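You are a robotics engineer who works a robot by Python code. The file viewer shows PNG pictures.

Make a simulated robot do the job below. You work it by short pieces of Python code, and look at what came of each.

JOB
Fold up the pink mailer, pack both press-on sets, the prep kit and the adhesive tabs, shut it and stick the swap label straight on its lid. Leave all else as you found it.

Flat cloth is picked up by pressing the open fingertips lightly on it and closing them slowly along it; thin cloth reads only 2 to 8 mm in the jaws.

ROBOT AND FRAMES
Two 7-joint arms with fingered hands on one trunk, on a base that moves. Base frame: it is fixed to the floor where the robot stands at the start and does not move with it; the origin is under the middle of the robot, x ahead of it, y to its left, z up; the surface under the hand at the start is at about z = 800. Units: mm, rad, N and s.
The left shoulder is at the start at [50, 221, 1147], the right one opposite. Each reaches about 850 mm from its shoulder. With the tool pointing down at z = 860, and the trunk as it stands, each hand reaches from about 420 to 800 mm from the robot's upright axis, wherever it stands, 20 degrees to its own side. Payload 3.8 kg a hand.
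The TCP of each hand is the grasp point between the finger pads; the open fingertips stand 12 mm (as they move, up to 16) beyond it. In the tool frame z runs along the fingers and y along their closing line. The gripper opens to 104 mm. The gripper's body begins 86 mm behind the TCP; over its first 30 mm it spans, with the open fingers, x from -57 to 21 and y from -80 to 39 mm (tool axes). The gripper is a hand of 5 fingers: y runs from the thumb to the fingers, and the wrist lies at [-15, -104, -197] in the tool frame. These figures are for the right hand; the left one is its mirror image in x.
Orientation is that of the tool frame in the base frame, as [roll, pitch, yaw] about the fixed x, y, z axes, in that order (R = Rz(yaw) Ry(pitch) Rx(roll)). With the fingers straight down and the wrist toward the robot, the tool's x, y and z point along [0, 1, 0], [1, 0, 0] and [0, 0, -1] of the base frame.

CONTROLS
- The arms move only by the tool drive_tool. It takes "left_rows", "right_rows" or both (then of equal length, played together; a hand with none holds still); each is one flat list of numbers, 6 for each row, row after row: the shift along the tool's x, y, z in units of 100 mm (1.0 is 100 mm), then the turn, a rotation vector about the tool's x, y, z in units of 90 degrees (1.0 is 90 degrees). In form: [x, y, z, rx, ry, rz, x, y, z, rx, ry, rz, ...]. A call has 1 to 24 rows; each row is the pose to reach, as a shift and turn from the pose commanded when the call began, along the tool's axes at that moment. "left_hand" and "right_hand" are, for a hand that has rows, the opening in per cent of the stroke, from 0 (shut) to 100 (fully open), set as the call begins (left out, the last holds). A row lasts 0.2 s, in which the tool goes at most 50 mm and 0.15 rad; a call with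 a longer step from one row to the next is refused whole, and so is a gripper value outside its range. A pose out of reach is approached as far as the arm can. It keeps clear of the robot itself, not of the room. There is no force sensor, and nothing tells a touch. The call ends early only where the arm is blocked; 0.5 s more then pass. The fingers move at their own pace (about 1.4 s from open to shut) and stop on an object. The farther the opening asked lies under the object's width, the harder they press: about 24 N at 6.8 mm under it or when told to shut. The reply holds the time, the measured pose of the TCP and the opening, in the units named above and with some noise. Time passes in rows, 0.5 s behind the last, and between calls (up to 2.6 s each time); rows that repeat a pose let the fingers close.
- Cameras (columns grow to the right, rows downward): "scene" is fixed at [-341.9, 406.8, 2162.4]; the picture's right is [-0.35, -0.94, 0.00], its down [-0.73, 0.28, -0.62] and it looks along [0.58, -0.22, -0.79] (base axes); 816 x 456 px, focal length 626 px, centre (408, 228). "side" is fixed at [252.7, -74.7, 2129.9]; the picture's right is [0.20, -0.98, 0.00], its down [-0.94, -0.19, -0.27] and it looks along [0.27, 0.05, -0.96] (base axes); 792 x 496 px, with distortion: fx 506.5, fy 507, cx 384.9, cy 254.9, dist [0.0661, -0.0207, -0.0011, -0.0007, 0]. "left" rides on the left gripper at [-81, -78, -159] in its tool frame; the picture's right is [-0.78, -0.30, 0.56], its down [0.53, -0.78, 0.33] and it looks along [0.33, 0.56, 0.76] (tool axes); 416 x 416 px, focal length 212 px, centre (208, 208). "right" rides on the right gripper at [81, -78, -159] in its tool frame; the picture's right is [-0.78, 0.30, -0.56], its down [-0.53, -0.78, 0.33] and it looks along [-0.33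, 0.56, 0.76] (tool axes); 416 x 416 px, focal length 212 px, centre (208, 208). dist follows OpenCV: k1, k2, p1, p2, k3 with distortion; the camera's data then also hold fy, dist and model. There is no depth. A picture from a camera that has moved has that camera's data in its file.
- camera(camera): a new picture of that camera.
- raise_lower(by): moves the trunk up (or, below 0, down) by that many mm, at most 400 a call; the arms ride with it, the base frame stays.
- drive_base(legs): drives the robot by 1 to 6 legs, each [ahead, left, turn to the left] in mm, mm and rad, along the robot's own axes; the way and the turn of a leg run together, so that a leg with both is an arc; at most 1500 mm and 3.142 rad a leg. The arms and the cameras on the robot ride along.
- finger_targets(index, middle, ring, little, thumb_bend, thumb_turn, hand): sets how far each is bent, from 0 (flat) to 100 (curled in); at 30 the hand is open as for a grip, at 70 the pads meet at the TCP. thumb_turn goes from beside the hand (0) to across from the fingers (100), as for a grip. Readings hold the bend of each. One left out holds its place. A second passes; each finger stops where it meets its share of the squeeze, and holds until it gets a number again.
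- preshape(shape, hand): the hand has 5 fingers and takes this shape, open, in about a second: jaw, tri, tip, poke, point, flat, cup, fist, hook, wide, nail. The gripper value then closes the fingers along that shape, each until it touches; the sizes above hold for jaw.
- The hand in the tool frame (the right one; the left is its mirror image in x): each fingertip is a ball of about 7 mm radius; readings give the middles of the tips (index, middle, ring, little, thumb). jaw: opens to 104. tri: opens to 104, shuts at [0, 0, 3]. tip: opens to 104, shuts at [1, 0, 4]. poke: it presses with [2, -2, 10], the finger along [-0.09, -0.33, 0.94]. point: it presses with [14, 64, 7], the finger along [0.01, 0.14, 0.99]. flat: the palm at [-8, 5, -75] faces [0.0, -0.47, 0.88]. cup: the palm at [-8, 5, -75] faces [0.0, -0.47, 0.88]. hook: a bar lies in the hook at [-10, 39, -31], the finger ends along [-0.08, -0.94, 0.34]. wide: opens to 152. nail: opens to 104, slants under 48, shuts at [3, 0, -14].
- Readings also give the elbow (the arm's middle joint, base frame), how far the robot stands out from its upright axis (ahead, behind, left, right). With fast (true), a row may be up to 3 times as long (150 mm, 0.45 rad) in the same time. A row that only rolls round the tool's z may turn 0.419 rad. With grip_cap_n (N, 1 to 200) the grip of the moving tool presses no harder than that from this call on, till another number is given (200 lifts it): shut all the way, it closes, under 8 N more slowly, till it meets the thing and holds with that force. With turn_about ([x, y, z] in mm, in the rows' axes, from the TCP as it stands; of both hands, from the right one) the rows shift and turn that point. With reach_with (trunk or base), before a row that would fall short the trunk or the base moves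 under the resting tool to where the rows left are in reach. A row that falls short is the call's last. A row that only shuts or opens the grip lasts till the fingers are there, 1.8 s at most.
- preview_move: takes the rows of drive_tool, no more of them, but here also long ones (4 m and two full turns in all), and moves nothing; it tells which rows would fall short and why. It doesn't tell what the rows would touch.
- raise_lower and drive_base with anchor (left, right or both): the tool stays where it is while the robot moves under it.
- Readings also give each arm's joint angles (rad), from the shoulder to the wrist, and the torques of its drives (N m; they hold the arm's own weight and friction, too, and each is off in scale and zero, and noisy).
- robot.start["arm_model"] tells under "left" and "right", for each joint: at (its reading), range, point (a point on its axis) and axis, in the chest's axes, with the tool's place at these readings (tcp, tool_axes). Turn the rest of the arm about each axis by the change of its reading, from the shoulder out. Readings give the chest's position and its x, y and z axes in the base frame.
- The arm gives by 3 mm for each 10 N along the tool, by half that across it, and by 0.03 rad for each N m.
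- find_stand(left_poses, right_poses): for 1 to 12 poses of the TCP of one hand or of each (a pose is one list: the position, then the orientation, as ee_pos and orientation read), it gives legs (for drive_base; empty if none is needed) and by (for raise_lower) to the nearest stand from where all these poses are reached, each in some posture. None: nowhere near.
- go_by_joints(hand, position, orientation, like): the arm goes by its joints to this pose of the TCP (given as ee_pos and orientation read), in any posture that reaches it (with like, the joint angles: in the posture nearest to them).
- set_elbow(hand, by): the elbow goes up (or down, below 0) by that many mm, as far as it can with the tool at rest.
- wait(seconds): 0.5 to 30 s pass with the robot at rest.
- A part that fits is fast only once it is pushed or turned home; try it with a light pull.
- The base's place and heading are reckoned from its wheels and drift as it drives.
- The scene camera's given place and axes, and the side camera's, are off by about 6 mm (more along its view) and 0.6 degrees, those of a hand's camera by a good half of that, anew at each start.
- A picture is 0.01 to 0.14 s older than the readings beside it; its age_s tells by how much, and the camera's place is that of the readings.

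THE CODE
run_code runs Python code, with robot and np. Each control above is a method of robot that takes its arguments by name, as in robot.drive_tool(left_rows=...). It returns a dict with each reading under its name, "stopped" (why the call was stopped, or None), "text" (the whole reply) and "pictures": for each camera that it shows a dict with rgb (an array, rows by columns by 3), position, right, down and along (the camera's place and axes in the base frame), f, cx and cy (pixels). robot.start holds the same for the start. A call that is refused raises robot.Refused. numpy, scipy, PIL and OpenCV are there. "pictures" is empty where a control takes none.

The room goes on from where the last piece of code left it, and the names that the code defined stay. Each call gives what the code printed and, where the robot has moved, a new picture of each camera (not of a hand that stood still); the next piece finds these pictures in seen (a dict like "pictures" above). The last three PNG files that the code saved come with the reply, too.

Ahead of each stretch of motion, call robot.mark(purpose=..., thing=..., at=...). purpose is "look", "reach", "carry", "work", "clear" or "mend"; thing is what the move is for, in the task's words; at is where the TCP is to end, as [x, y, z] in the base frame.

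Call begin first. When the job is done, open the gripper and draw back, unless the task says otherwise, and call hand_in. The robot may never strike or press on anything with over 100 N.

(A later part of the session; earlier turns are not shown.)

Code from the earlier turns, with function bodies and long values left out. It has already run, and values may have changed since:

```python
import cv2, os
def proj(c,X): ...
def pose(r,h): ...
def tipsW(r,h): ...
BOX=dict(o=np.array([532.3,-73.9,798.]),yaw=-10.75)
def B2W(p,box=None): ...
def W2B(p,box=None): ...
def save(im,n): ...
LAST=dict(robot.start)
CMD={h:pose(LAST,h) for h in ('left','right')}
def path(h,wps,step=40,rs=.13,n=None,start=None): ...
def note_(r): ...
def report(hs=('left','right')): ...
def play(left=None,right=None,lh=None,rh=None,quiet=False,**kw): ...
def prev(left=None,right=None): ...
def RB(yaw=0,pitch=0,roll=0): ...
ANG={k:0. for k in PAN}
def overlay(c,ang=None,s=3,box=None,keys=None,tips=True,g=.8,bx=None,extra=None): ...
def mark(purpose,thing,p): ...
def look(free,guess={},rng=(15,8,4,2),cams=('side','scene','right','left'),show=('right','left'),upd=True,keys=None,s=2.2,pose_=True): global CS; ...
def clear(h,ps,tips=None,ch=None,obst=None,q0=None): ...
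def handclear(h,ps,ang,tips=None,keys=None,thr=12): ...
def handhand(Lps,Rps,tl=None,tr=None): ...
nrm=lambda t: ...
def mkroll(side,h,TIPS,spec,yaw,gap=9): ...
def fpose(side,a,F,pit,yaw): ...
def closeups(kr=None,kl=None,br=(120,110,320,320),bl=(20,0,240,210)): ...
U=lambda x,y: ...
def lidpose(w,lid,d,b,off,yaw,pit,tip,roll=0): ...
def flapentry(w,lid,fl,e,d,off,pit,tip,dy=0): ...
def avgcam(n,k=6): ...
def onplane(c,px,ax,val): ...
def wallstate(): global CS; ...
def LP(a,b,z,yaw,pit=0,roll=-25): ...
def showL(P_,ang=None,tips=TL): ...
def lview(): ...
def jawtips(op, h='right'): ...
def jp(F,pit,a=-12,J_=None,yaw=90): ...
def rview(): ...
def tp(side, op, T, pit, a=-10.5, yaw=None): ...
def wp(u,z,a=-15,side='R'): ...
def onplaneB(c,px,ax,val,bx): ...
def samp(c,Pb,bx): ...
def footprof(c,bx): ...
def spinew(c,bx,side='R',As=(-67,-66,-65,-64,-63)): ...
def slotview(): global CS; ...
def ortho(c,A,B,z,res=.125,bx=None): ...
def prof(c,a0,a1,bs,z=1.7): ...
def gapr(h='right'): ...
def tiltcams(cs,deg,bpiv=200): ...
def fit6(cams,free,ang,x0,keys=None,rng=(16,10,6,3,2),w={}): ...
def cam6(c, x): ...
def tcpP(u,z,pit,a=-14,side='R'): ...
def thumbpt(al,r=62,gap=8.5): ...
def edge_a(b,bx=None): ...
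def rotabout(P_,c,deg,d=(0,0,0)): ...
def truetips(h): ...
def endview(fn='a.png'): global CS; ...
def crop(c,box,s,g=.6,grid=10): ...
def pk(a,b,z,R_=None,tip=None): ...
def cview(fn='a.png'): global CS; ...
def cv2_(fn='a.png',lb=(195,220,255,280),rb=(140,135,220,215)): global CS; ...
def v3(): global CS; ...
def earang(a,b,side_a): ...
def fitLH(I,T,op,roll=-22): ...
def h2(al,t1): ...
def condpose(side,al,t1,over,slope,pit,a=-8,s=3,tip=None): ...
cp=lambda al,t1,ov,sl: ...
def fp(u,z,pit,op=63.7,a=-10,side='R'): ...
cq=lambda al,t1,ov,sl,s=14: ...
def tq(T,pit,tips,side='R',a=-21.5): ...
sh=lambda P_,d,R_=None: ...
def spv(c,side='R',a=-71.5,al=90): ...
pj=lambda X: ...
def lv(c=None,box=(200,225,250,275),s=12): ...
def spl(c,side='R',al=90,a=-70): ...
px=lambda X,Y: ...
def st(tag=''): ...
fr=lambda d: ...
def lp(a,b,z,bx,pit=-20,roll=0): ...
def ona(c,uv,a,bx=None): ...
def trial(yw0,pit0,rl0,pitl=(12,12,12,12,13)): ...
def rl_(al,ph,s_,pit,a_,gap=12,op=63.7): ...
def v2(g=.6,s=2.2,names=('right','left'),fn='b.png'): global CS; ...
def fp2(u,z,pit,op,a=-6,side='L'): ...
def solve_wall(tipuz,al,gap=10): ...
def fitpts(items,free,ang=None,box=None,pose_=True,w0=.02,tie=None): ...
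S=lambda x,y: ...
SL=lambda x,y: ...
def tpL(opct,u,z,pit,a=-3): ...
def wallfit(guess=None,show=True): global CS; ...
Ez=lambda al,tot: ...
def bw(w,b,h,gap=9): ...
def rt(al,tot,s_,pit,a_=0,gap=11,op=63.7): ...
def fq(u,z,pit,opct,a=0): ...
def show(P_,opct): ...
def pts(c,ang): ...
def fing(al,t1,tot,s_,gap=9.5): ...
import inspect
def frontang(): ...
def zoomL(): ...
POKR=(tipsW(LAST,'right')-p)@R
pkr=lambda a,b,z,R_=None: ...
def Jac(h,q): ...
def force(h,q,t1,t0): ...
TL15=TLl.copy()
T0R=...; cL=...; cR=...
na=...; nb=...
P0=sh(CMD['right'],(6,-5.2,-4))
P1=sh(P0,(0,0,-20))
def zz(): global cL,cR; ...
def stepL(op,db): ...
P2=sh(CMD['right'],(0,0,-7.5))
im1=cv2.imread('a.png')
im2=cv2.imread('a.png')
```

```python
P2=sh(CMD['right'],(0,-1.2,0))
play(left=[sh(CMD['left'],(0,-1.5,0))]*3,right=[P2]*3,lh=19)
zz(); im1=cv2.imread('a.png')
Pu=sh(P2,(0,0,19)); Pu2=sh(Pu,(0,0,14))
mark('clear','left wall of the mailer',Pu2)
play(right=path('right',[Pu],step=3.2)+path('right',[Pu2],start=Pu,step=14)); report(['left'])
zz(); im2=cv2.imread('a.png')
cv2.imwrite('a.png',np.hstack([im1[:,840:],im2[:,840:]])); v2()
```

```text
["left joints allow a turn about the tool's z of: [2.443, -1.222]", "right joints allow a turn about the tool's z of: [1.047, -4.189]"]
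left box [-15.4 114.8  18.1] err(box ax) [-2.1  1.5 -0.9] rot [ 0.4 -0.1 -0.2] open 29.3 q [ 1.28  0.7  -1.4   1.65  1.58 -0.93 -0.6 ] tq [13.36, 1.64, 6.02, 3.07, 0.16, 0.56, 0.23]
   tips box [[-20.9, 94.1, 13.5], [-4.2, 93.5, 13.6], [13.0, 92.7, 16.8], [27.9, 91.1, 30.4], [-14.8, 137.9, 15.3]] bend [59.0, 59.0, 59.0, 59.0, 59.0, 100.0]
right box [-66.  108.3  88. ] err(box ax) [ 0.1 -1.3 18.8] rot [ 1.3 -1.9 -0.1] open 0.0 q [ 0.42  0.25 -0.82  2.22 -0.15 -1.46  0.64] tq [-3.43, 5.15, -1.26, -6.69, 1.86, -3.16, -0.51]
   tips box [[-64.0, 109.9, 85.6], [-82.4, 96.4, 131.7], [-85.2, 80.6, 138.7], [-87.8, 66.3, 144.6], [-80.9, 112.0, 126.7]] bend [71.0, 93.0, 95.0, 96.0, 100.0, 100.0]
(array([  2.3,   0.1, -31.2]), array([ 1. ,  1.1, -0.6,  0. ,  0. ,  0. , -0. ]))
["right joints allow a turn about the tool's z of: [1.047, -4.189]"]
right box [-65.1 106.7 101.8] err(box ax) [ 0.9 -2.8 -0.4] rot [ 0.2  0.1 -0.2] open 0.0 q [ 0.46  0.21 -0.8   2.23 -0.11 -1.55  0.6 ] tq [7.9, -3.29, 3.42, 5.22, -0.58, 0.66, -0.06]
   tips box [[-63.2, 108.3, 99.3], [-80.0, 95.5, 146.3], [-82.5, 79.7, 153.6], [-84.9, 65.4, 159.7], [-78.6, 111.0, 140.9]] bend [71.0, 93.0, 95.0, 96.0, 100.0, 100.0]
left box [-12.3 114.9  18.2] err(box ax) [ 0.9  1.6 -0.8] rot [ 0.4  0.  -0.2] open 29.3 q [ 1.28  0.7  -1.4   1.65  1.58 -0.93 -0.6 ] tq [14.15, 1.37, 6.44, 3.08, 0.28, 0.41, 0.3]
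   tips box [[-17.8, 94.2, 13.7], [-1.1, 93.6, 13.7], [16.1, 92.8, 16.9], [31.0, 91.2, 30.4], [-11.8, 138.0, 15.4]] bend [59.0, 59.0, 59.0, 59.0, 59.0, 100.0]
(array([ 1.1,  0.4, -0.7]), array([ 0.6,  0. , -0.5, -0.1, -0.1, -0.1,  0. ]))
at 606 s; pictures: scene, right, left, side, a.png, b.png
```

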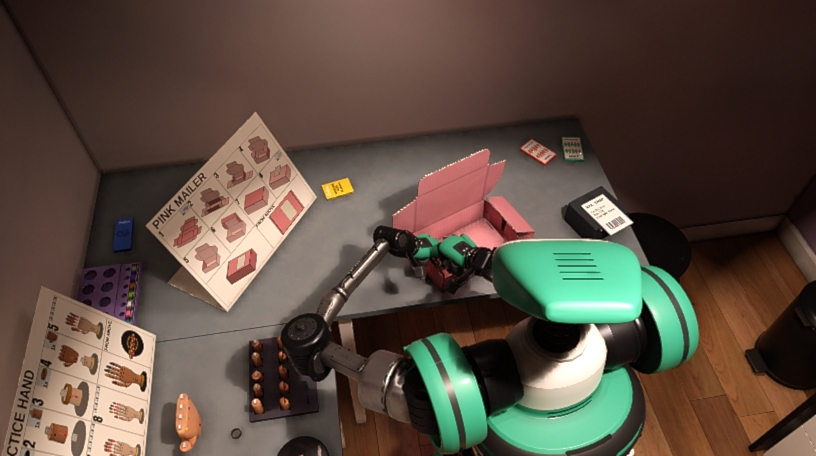

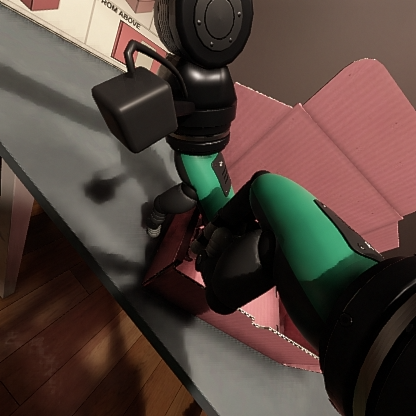

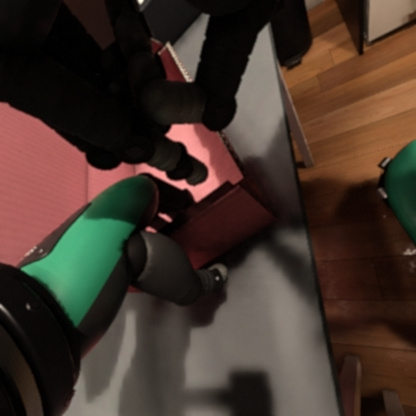

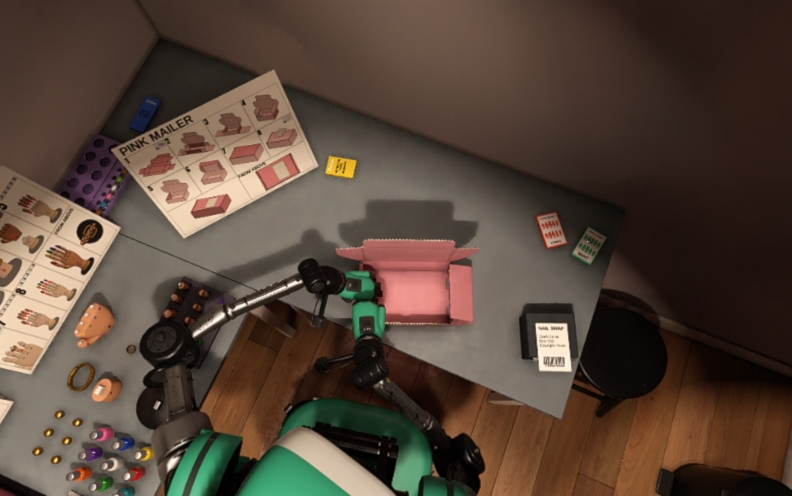

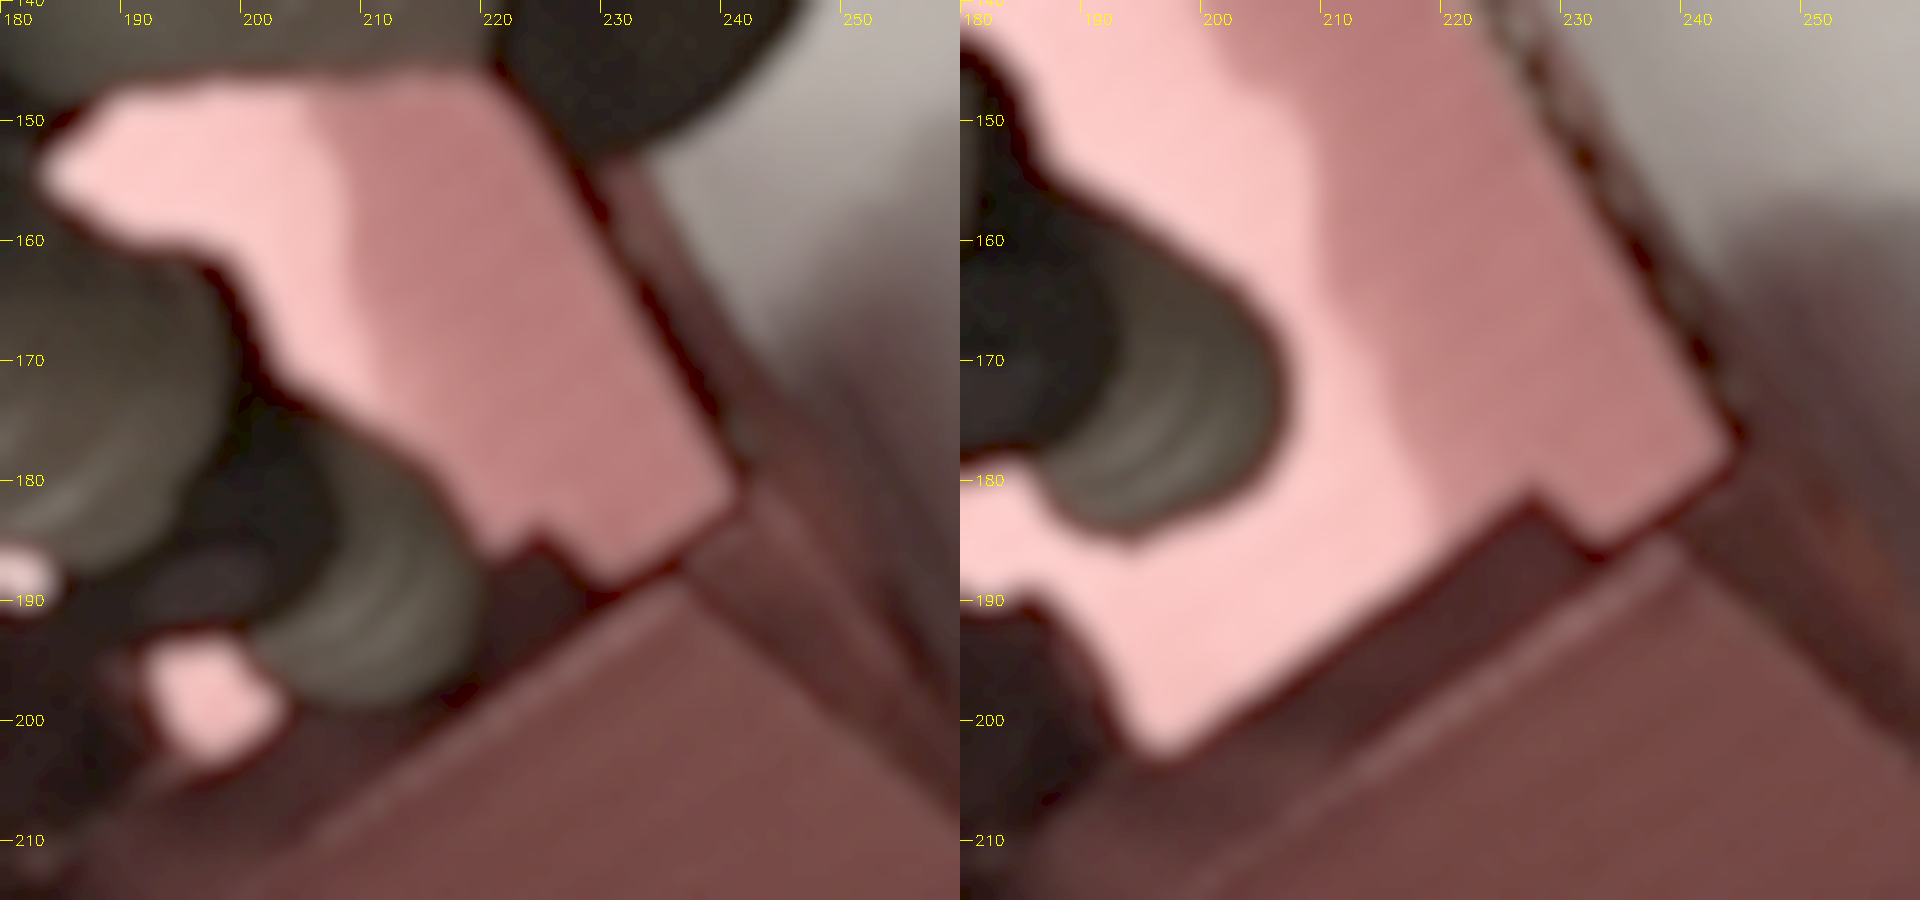

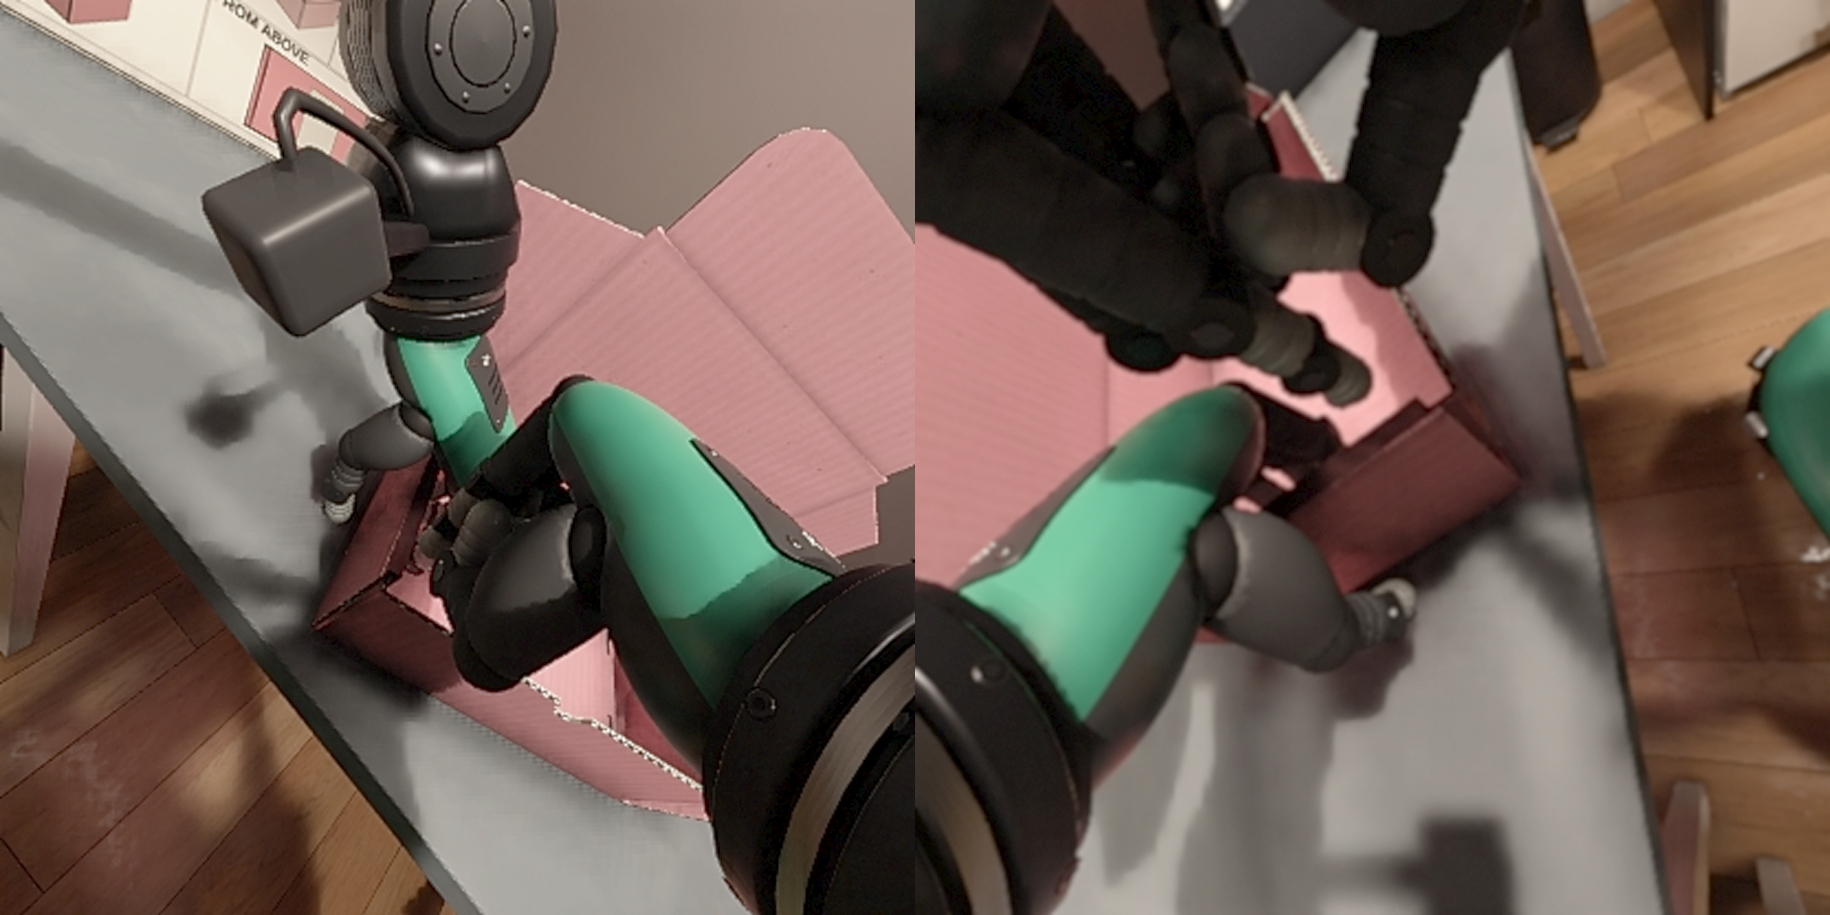

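```python
PV=(B2W([-40,-5,122]),RB(12,6))
PR=path('right',[pkr(-60,75,120,RB(6,12)),PV],step=32)
for P in PR: print(W2B(P[0]).round(0),handclear('right',P,ANG,POKR,thr=10))
t=prev(right=PR)
mark('reach','right wall of the mailer',PV)
if 'every row is in reach' in t: play(right=PR)
cR=avgcam('right',6)
nb,na=look(['back','lid','tuck','flL','flR','front','outL','outR','inR','feR','beR'],guess=dict(front=86,outL=90,spL=88,inL=92,back=87),rng=(10,6,4,2),upd=True)
sl=[B2W(np.array([[s*26,109.9,1.7],[s*53,109.9,1.7],[s*53,113.9,1.7],[s*26,113.9,1.7]])) for s in (-1,1)]
u=proj(cR,B2W(np.array([[-45,110,35.]])))[0].astype(int); bx=(u[0]-45,u[1]-38,u[0]+45,u[1]+37)
save(np.hstack([crop(cR,bx,11,.5,10),overlay(cR,s=11,box=bx,keys=['inL','spL','outL'],extra=sl,g=.5)]),'c.png')
```

```text
[-64.  83. 117.] {}
[-58.  54. 123.] {}
[-49.  25. 122.] {}
[-40.  -5. 122.] {}
every row is in reach
["right joints allow a turn about the tool's z of: [1.222, -3.665]"]
right box [-39.1  -5.3 118.1] err(box ax) [ 0.9 -0.3 -3.9] rot [ 0.1 -0.   0.1] open 0.0 q [ 0.53  0.38 -0.44  2.19  0.4  -1.58  0.31] tq [8.96, 0.96, 4.61, 5.2, -0.17, 0.74, -0.1]
   tips box [[-37.7, -3.6, 115.4], [-46.3, -16.9, 164.3], [-45.9, -32.6, 172.1], [-45.7, -46.9, 178.8], [-47.6, -1.5, 158.6]] bend [71.0, 93.0, 95.0, 96.0, 100.0, 100.0]
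fit [526.6 -70.1 798. ] 10.37 {'back': np.float64(85.8), 'lid': np.float64(8.1), 'tuck': np.float64(-0.2), 'flL': np.float64(0.2), 'flR': np.float64(-7.6), 'front': np.float64(83.0), 'outL': np.float64(91.1), 'outR': np.float64(40.9), 'inR': np.float64(58.4), 'feR': np.float64(87.0), 'beR': np.float64(84.5)} n [142, 166, 142, 99] med 0.37
at 607 s; pictures: scene, right, side, a.png, c.png
```

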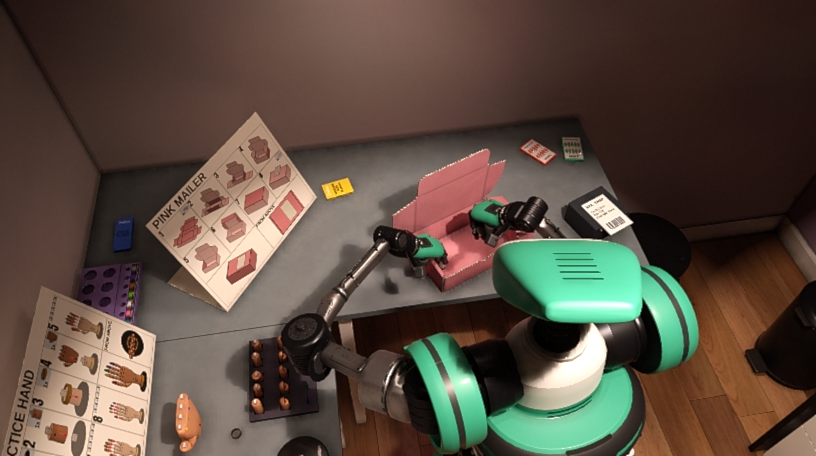

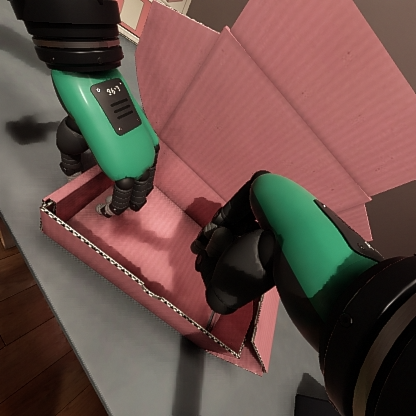

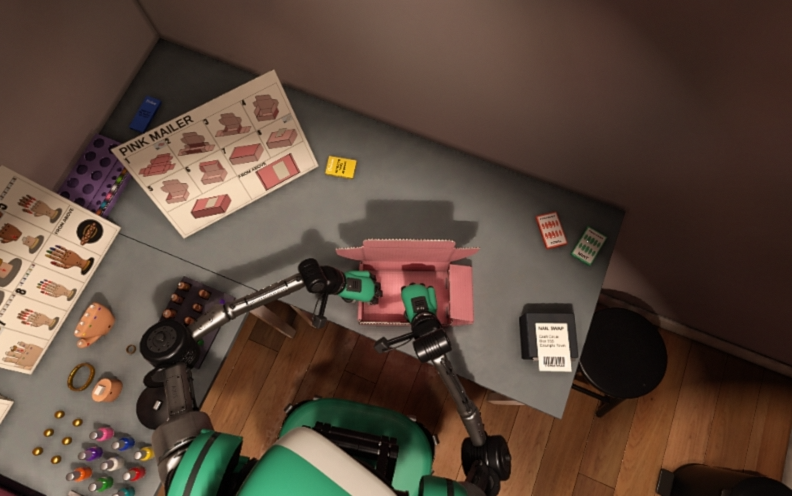

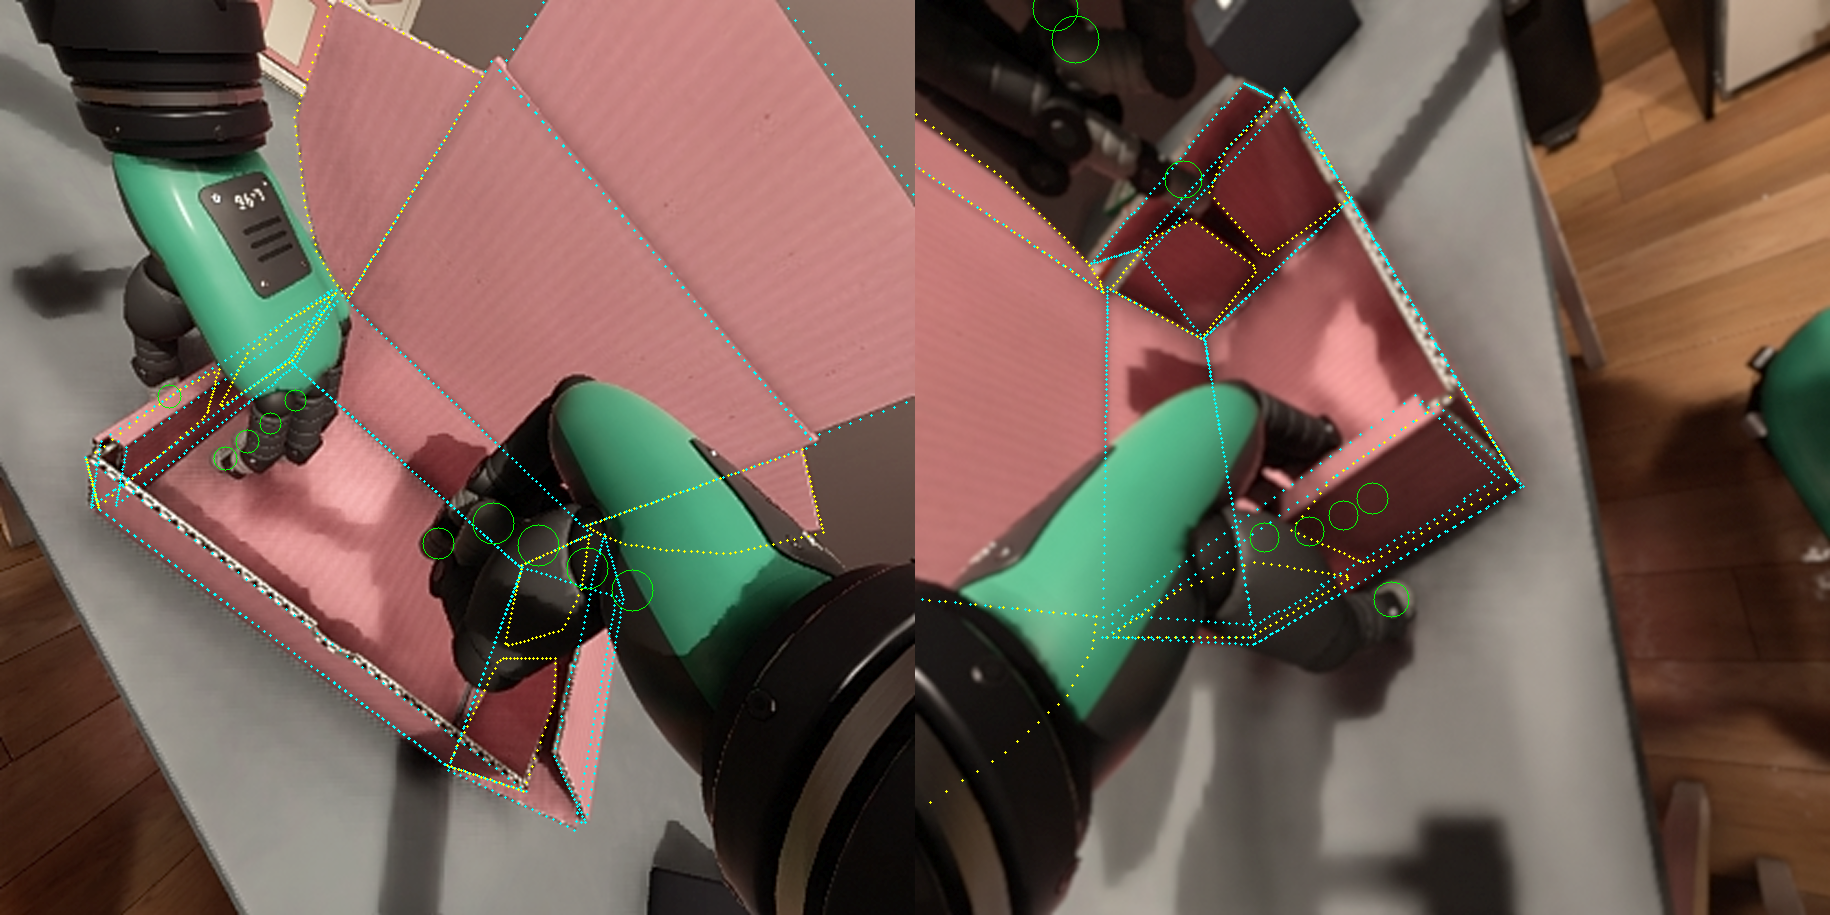

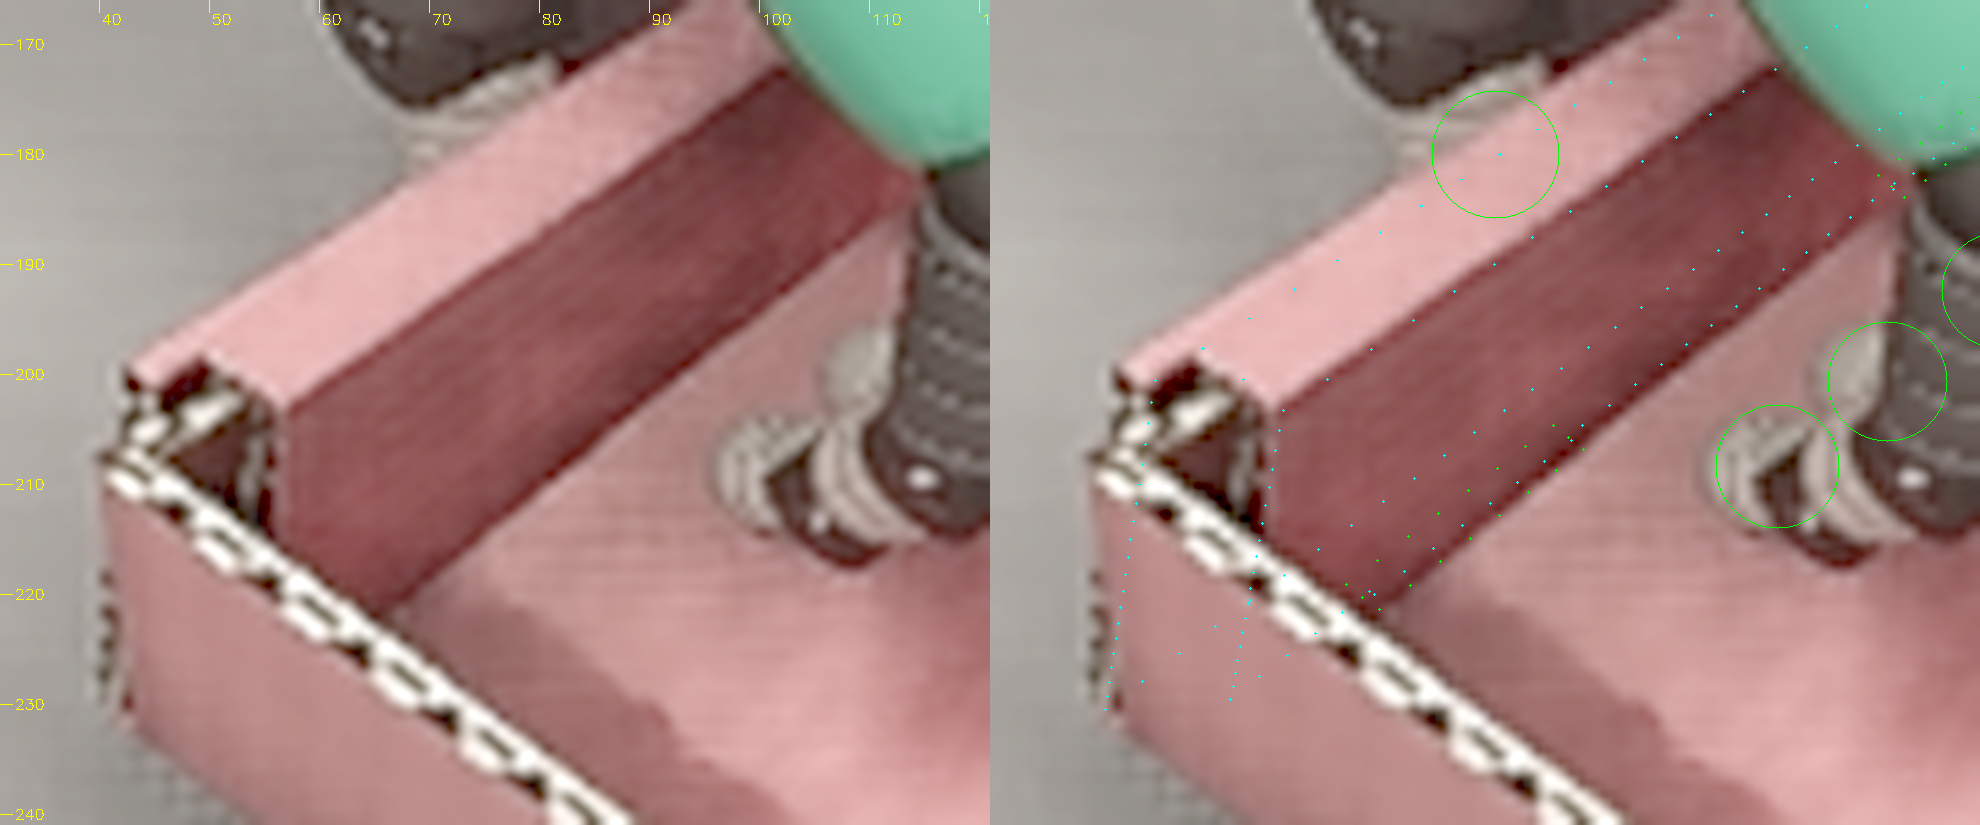

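```python
ANG.update(spL=89,inL=90,outL=90.5,front=85,outR=42,spR=52,inR=58)
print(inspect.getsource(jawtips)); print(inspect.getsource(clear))
def fr(u,z,pit,op,a=5): return fp(u,z,pit,op*1.52,a,'R')
def frT(u,z,pit,op,a=5):
    L=op*1.52+16; return fr(u+L*np.cos(np.radians(pit)),z+L*np.sin(np.radians(pit)),pit,op,a)
def wt(op):
    L=op*1.52/2+7.5; return np.array([[6,L,3],[-11,L,4],[-28,L,0],[-43,L-2,-14],[0,-L-1,3]])
PH=(B2W([-15,-135,185]),RB(75,24))
W0a=frT(-88,105,31,60); W0=frT(-76,50,33,60); W1=frT(-56,42,33,60)
PR1=path('right',[(B2W([-35,-50,160]),RB(35,12)),PH],step=40)
for P in PR1: print(W2B(P[0]).round(0),handclear('right',P,ANG,POKR,thr=15))
print('wide open',handclear('right',PH,ANG,wt(100),thr=25))
PR2=path('right',[W0a,W0,(*W1,12)],start=PH,step=35)
for P in PR2: print(W2B(P[0]).round(0),handclear('right',P,ANG,wt(60),thr=12))
t=prev(right=PR1+PR2)
x=clear('right',PR1+PR2); print(x)
```

```text
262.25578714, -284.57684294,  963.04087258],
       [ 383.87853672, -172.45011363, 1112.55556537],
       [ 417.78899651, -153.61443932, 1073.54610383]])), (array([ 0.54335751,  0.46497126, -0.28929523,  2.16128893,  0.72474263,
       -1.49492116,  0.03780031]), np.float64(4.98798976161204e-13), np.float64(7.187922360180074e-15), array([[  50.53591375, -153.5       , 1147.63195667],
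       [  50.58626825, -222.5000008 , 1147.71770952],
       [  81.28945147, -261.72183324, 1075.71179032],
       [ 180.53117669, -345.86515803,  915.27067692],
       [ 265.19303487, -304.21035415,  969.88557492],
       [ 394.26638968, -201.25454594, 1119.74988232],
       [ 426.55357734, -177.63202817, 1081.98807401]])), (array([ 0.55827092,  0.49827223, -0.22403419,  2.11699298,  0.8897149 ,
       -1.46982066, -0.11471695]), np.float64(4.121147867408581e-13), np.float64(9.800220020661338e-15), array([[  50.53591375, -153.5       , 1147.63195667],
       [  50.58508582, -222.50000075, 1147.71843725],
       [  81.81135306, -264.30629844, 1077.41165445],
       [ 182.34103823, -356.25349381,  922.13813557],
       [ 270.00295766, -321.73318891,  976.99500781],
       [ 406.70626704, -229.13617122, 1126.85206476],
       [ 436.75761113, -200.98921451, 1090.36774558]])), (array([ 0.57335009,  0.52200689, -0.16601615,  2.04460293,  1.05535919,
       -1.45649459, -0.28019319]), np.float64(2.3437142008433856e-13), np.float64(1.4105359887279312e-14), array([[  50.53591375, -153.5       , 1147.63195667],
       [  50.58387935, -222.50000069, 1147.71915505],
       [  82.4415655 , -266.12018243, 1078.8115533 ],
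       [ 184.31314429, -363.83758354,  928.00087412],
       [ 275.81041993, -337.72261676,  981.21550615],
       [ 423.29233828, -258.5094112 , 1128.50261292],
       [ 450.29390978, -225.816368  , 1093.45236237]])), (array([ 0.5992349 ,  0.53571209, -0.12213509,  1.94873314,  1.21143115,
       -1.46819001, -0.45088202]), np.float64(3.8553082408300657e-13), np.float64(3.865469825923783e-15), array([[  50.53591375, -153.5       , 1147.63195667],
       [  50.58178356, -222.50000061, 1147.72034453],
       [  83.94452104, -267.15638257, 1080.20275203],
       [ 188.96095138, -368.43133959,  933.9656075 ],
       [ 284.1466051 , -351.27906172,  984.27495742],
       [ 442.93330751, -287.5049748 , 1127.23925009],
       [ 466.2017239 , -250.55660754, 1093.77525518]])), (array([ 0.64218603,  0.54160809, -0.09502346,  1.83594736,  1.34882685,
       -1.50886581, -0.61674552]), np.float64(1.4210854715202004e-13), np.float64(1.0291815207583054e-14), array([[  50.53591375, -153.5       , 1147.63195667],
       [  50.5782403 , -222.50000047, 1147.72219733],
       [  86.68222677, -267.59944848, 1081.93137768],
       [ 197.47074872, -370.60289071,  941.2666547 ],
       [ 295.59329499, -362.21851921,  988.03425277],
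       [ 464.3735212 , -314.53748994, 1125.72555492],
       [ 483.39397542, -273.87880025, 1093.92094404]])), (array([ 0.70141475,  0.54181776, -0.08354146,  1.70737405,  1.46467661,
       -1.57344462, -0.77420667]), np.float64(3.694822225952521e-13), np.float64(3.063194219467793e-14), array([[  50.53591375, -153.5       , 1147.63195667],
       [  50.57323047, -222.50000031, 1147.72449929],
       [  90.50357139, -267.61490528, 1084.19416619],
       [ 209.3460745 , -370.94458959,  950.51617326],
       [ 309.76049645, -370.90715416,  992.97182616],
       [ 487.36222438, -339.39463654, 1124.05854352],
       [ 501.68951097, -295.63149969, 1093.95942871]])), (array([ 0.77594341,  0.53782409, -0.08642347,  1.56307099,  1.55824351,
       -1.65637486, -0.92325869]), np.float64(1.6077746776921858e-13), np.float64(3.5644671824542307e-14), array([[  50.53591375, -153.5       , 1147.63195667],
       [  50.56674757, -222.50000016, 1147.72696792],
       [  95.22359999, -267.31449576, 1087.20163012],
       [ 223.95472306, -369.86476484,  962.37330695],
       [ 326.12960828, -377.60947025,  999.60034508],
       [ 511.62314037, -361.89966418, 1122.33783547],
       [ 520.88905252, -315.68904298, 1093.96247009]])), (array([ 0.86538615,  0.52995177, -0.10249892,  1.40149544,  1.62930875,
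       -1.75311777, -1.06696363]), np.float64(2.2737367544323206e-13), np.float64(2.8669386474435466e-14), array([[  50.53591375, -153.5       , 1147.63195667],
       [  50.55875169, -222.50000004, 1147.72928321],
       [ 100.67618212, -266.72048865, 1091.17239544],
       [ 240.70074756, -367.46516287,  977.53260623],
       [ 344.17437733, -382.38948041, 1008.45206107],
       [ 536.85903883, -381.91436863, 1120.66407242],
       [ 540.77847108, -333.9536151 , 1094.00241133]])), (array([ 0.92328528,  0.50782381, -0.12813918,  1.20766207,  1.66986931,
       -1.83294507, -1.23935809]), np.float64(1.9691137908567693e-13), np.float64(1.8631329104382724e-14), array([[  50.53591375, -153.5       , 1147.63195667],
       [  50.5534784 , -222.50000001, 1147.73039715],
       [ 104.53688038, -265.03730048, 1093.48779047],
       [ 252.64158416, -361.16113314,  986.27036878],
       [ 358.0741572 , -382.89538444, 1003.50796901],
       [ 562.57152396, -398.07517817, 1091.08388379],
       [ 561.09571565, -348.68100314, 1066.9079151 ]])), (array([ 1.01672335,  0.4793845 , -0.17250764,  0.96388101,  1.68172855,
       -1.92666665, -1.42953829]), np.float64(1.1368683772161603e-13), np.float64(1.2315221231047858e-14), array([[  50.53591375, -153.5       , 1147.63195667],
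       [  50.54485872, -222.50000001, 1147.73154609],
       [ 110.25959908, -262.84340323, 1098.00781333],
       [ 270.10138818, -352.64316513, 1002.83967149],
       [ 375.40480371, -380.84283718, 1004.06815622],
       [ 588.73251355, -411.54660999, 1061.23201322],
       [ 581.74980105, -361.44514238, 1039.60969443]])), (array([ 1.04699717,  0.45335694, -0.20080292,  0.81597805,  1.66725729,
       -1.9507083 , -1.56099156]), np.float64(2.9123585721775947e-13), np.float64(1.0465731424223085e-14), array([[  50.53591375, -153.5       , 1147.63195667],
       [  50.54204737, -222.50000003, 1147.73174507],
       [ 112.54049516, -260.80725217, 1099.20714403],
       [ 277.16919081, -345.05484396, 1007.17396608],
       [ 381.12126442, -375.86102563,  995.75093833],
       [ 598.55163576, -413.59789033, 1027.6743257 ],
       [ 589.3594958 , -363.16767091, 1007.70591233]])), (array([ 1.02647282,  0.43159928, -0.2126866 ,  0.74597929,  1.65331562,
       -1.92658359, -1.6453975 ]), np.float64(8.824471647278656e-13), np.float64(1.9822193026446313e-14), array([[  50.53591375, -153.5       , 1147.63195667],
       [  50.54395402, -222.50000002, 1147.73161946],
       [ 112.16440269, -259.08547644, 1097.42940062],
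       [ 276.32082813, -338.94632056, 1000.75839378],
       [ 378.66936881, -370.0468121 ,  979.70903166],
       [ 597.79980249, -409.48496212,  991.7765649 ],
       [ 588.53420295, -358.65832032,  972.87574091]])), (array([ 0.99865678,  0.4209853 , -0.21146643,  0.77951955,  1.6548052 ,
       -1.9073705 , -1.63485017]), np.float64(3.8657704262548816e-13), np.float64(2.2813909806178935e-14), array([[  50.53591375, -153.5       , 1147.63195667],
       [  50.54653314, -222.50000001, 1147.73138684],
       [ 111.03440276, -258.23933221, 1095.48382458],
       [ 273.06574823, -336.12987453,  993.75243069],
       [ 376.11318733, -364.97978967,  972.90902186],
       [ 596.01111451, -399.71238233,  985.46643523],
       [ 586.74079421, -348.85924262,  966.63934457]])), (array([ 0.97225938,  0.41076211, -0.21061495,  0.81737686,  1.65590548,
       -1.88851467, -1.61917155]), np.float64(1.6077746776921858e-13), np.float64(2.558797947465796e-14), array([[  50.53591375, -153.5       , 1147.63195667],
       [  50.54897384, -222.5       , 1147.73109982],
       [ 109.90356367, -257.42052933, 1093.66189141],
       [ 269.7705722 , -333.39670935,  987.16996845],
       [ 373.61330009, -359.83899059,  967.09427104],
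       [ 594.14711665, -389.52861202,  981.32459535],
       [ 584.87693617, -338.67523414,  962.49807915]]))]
at 607 s; pictures: scene, side
```

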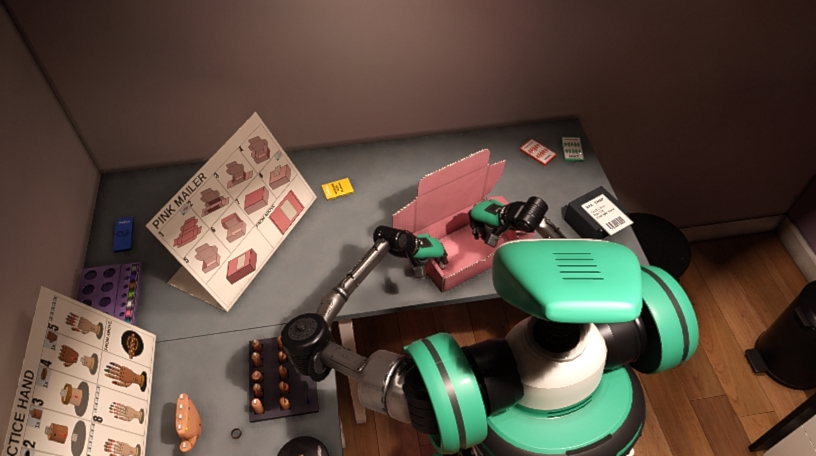

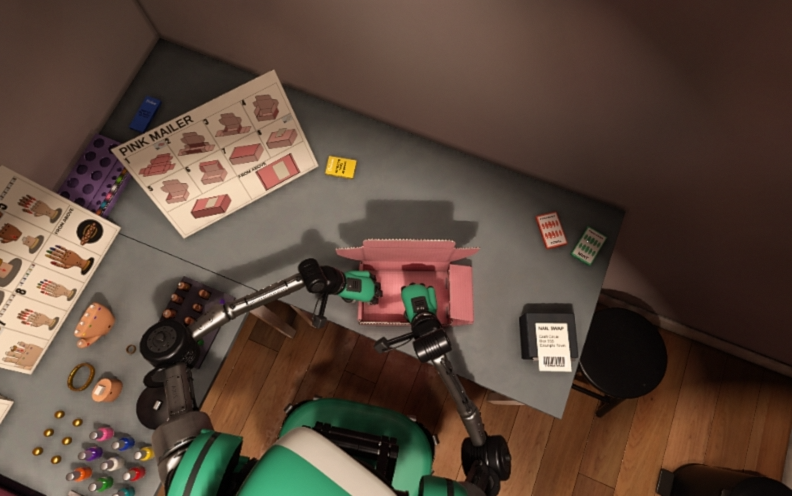

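```python
for P in PR1: print(W2B(P[0]).round(0),handclear('right',P,ANG,POKR,thr=15))
print('wide open',handclear('right',PH,ANG,wt(100),thr=25))
for P in PR2: print(W2B(P[0]).round(0),handclear('right',P,ANG,wt(60),thr=12))
print(t[:600])
x=clear('right',PR1+PR2)
```

```text
[-40. -19. 133.] {}
[-38. -32. 145.] {}
[-36. -46. 156.] {}
[-33. -60. 163.] {}
[-29. -75. 167.] {}
[-26. -90. 172.] {}
[ -22. -105.  176.] {}
[ -19. -120.  181.] {}
[ -15. -135.  185.] {}
wide open {'lid': (20.1, 33), 'tuck': (15.4, 33)}
[ -11. -146.  165.] {}
[  -7. -158.  144.] {}
[  -6. -158.  117.] {}
[  -6. -152.   85.] {}
[  -6. -142.   79.] {'outR': (3.7, 38), 'spR': (3.7, 38), 'inR': (7.2, 38)}
[  -6. -131.   75.] {'outR': (-2.4, 38), 'spR': (-1.6, 38), 'inR': (2.5, 39)}
every row is in reach
right fingertips at the last pose, as now bent (base frame): [[543.0, -199.0, 870.0], [560.0, -229.0, 909.0], [577.0, -232.0, 914.0], [590.0, -235.0, 919.0], [544.0, -227.0, 904.0]]
right n 15 ikerr 0.0 q [ 0.97  0.41 -0.21  0.82  1.66 -1.89 -1.62] elbow [ 270. -333.  987.] min elbow z 909 {}
at 607 s; pictures: none, as the robot has not moved
```

```python
PH=(B2W([-22,-138,182]),RB(76,24))
PR1=path('right',[(B2W([-35,-50,160]),RB(35,12)),PH],step=45,rs=.145)
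PLa=sh(CMD['left'],(0,-1,-8))
mark('reach','right wall of the mailer',W0)
play(right=PR1,left=path('left',[PLa],n=5),lh=28)
print(force('left',LAST['left_joint angles'],LAST['left_joint torques'],[14.15,1.37,6.44,3.08,0.28,0.41,0.3])[0])
r=note_(robot.preshape(shape='wide',hand='right'))
PR2=path('right',[W0a,W0],step=35)
play(right=PR2,rh=60); v2()
```

```text
["left joints allow a turn about the tool's z of: [2.443, -3.316]", "right joints allow a turn about the tool's z of: [4.014, -1.745]"]
left box [-14.  114.   16.8] err(box ax) [0.2 2.5 5.8] rot [-0.4 -0.2 -0.2] open 42.9 q [ 1.27  0.7  -1.39  1.64  1.59 -0.92 -0.61] tq [7.81, 0.47, 0.36, 2.72, -0.2, -0.07, 0.33]
   tips box [[-20.3, 86.3, 12.9], [-3.5, 85.2, 13.5], [12.2, 84.5, 16.0], [28.6, 83.2, 29.8], [-14.2, 142.7, 13.7]] bend [54.0, 54.0, 54.0, 54.0, 54.0, 100.0]
right box [ -23.9 -140.5  181.1] err(box ax) [-1.9 -2.5 -0.9] rot [-0.1  0.1 -0.1] open 0.0 q [ 0.85  0.54 -0.09  1.4   1.64 -1.78 -1.09] tq [13.31, 4.3, 5.01, 4.89, 0.95, 0.42, -0.08]
   tips box [[-24.7, -137.8, 179.0], [-20.1, -165.4, 222.2], [-6.4, -174.3, 228.7], [6.0, -182.2, 234.2], [-34.1, -158.1, 217.4]] bend [71.0, 93.0, 95.0, 96.0, 100.0, 100.0]
[ -1.   -4.5 -14.8]
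["right joints allow a turn about the tool's z of: [4.363, -0.175]"]
right box [  -6.6 -153.9   80.9] err(box ax) [-0.6 -2.6 -1.9] rot [ 0.1 -0.3 -0.1] open 93.0 q [ 1.05  0.46 -0.3   0.7   1.72 -1.9  -1.68] tq [14.34, 4.22, 3.95, 5.26, 1.07, -0.03, 0.0]
   tips box [[-12.9, -106.3, 107.0], [4.9, -107.2, 106.4], [21.1, -109.7, 109.8], [36.4, -118.2, 126.4], [-6.6, -201.6, 47.6]] bend [33.0, 35.0, 35.0, 33.0, 35.0, 97.0]
at 613 s; pictures: scene, right, left, side, b.png
```

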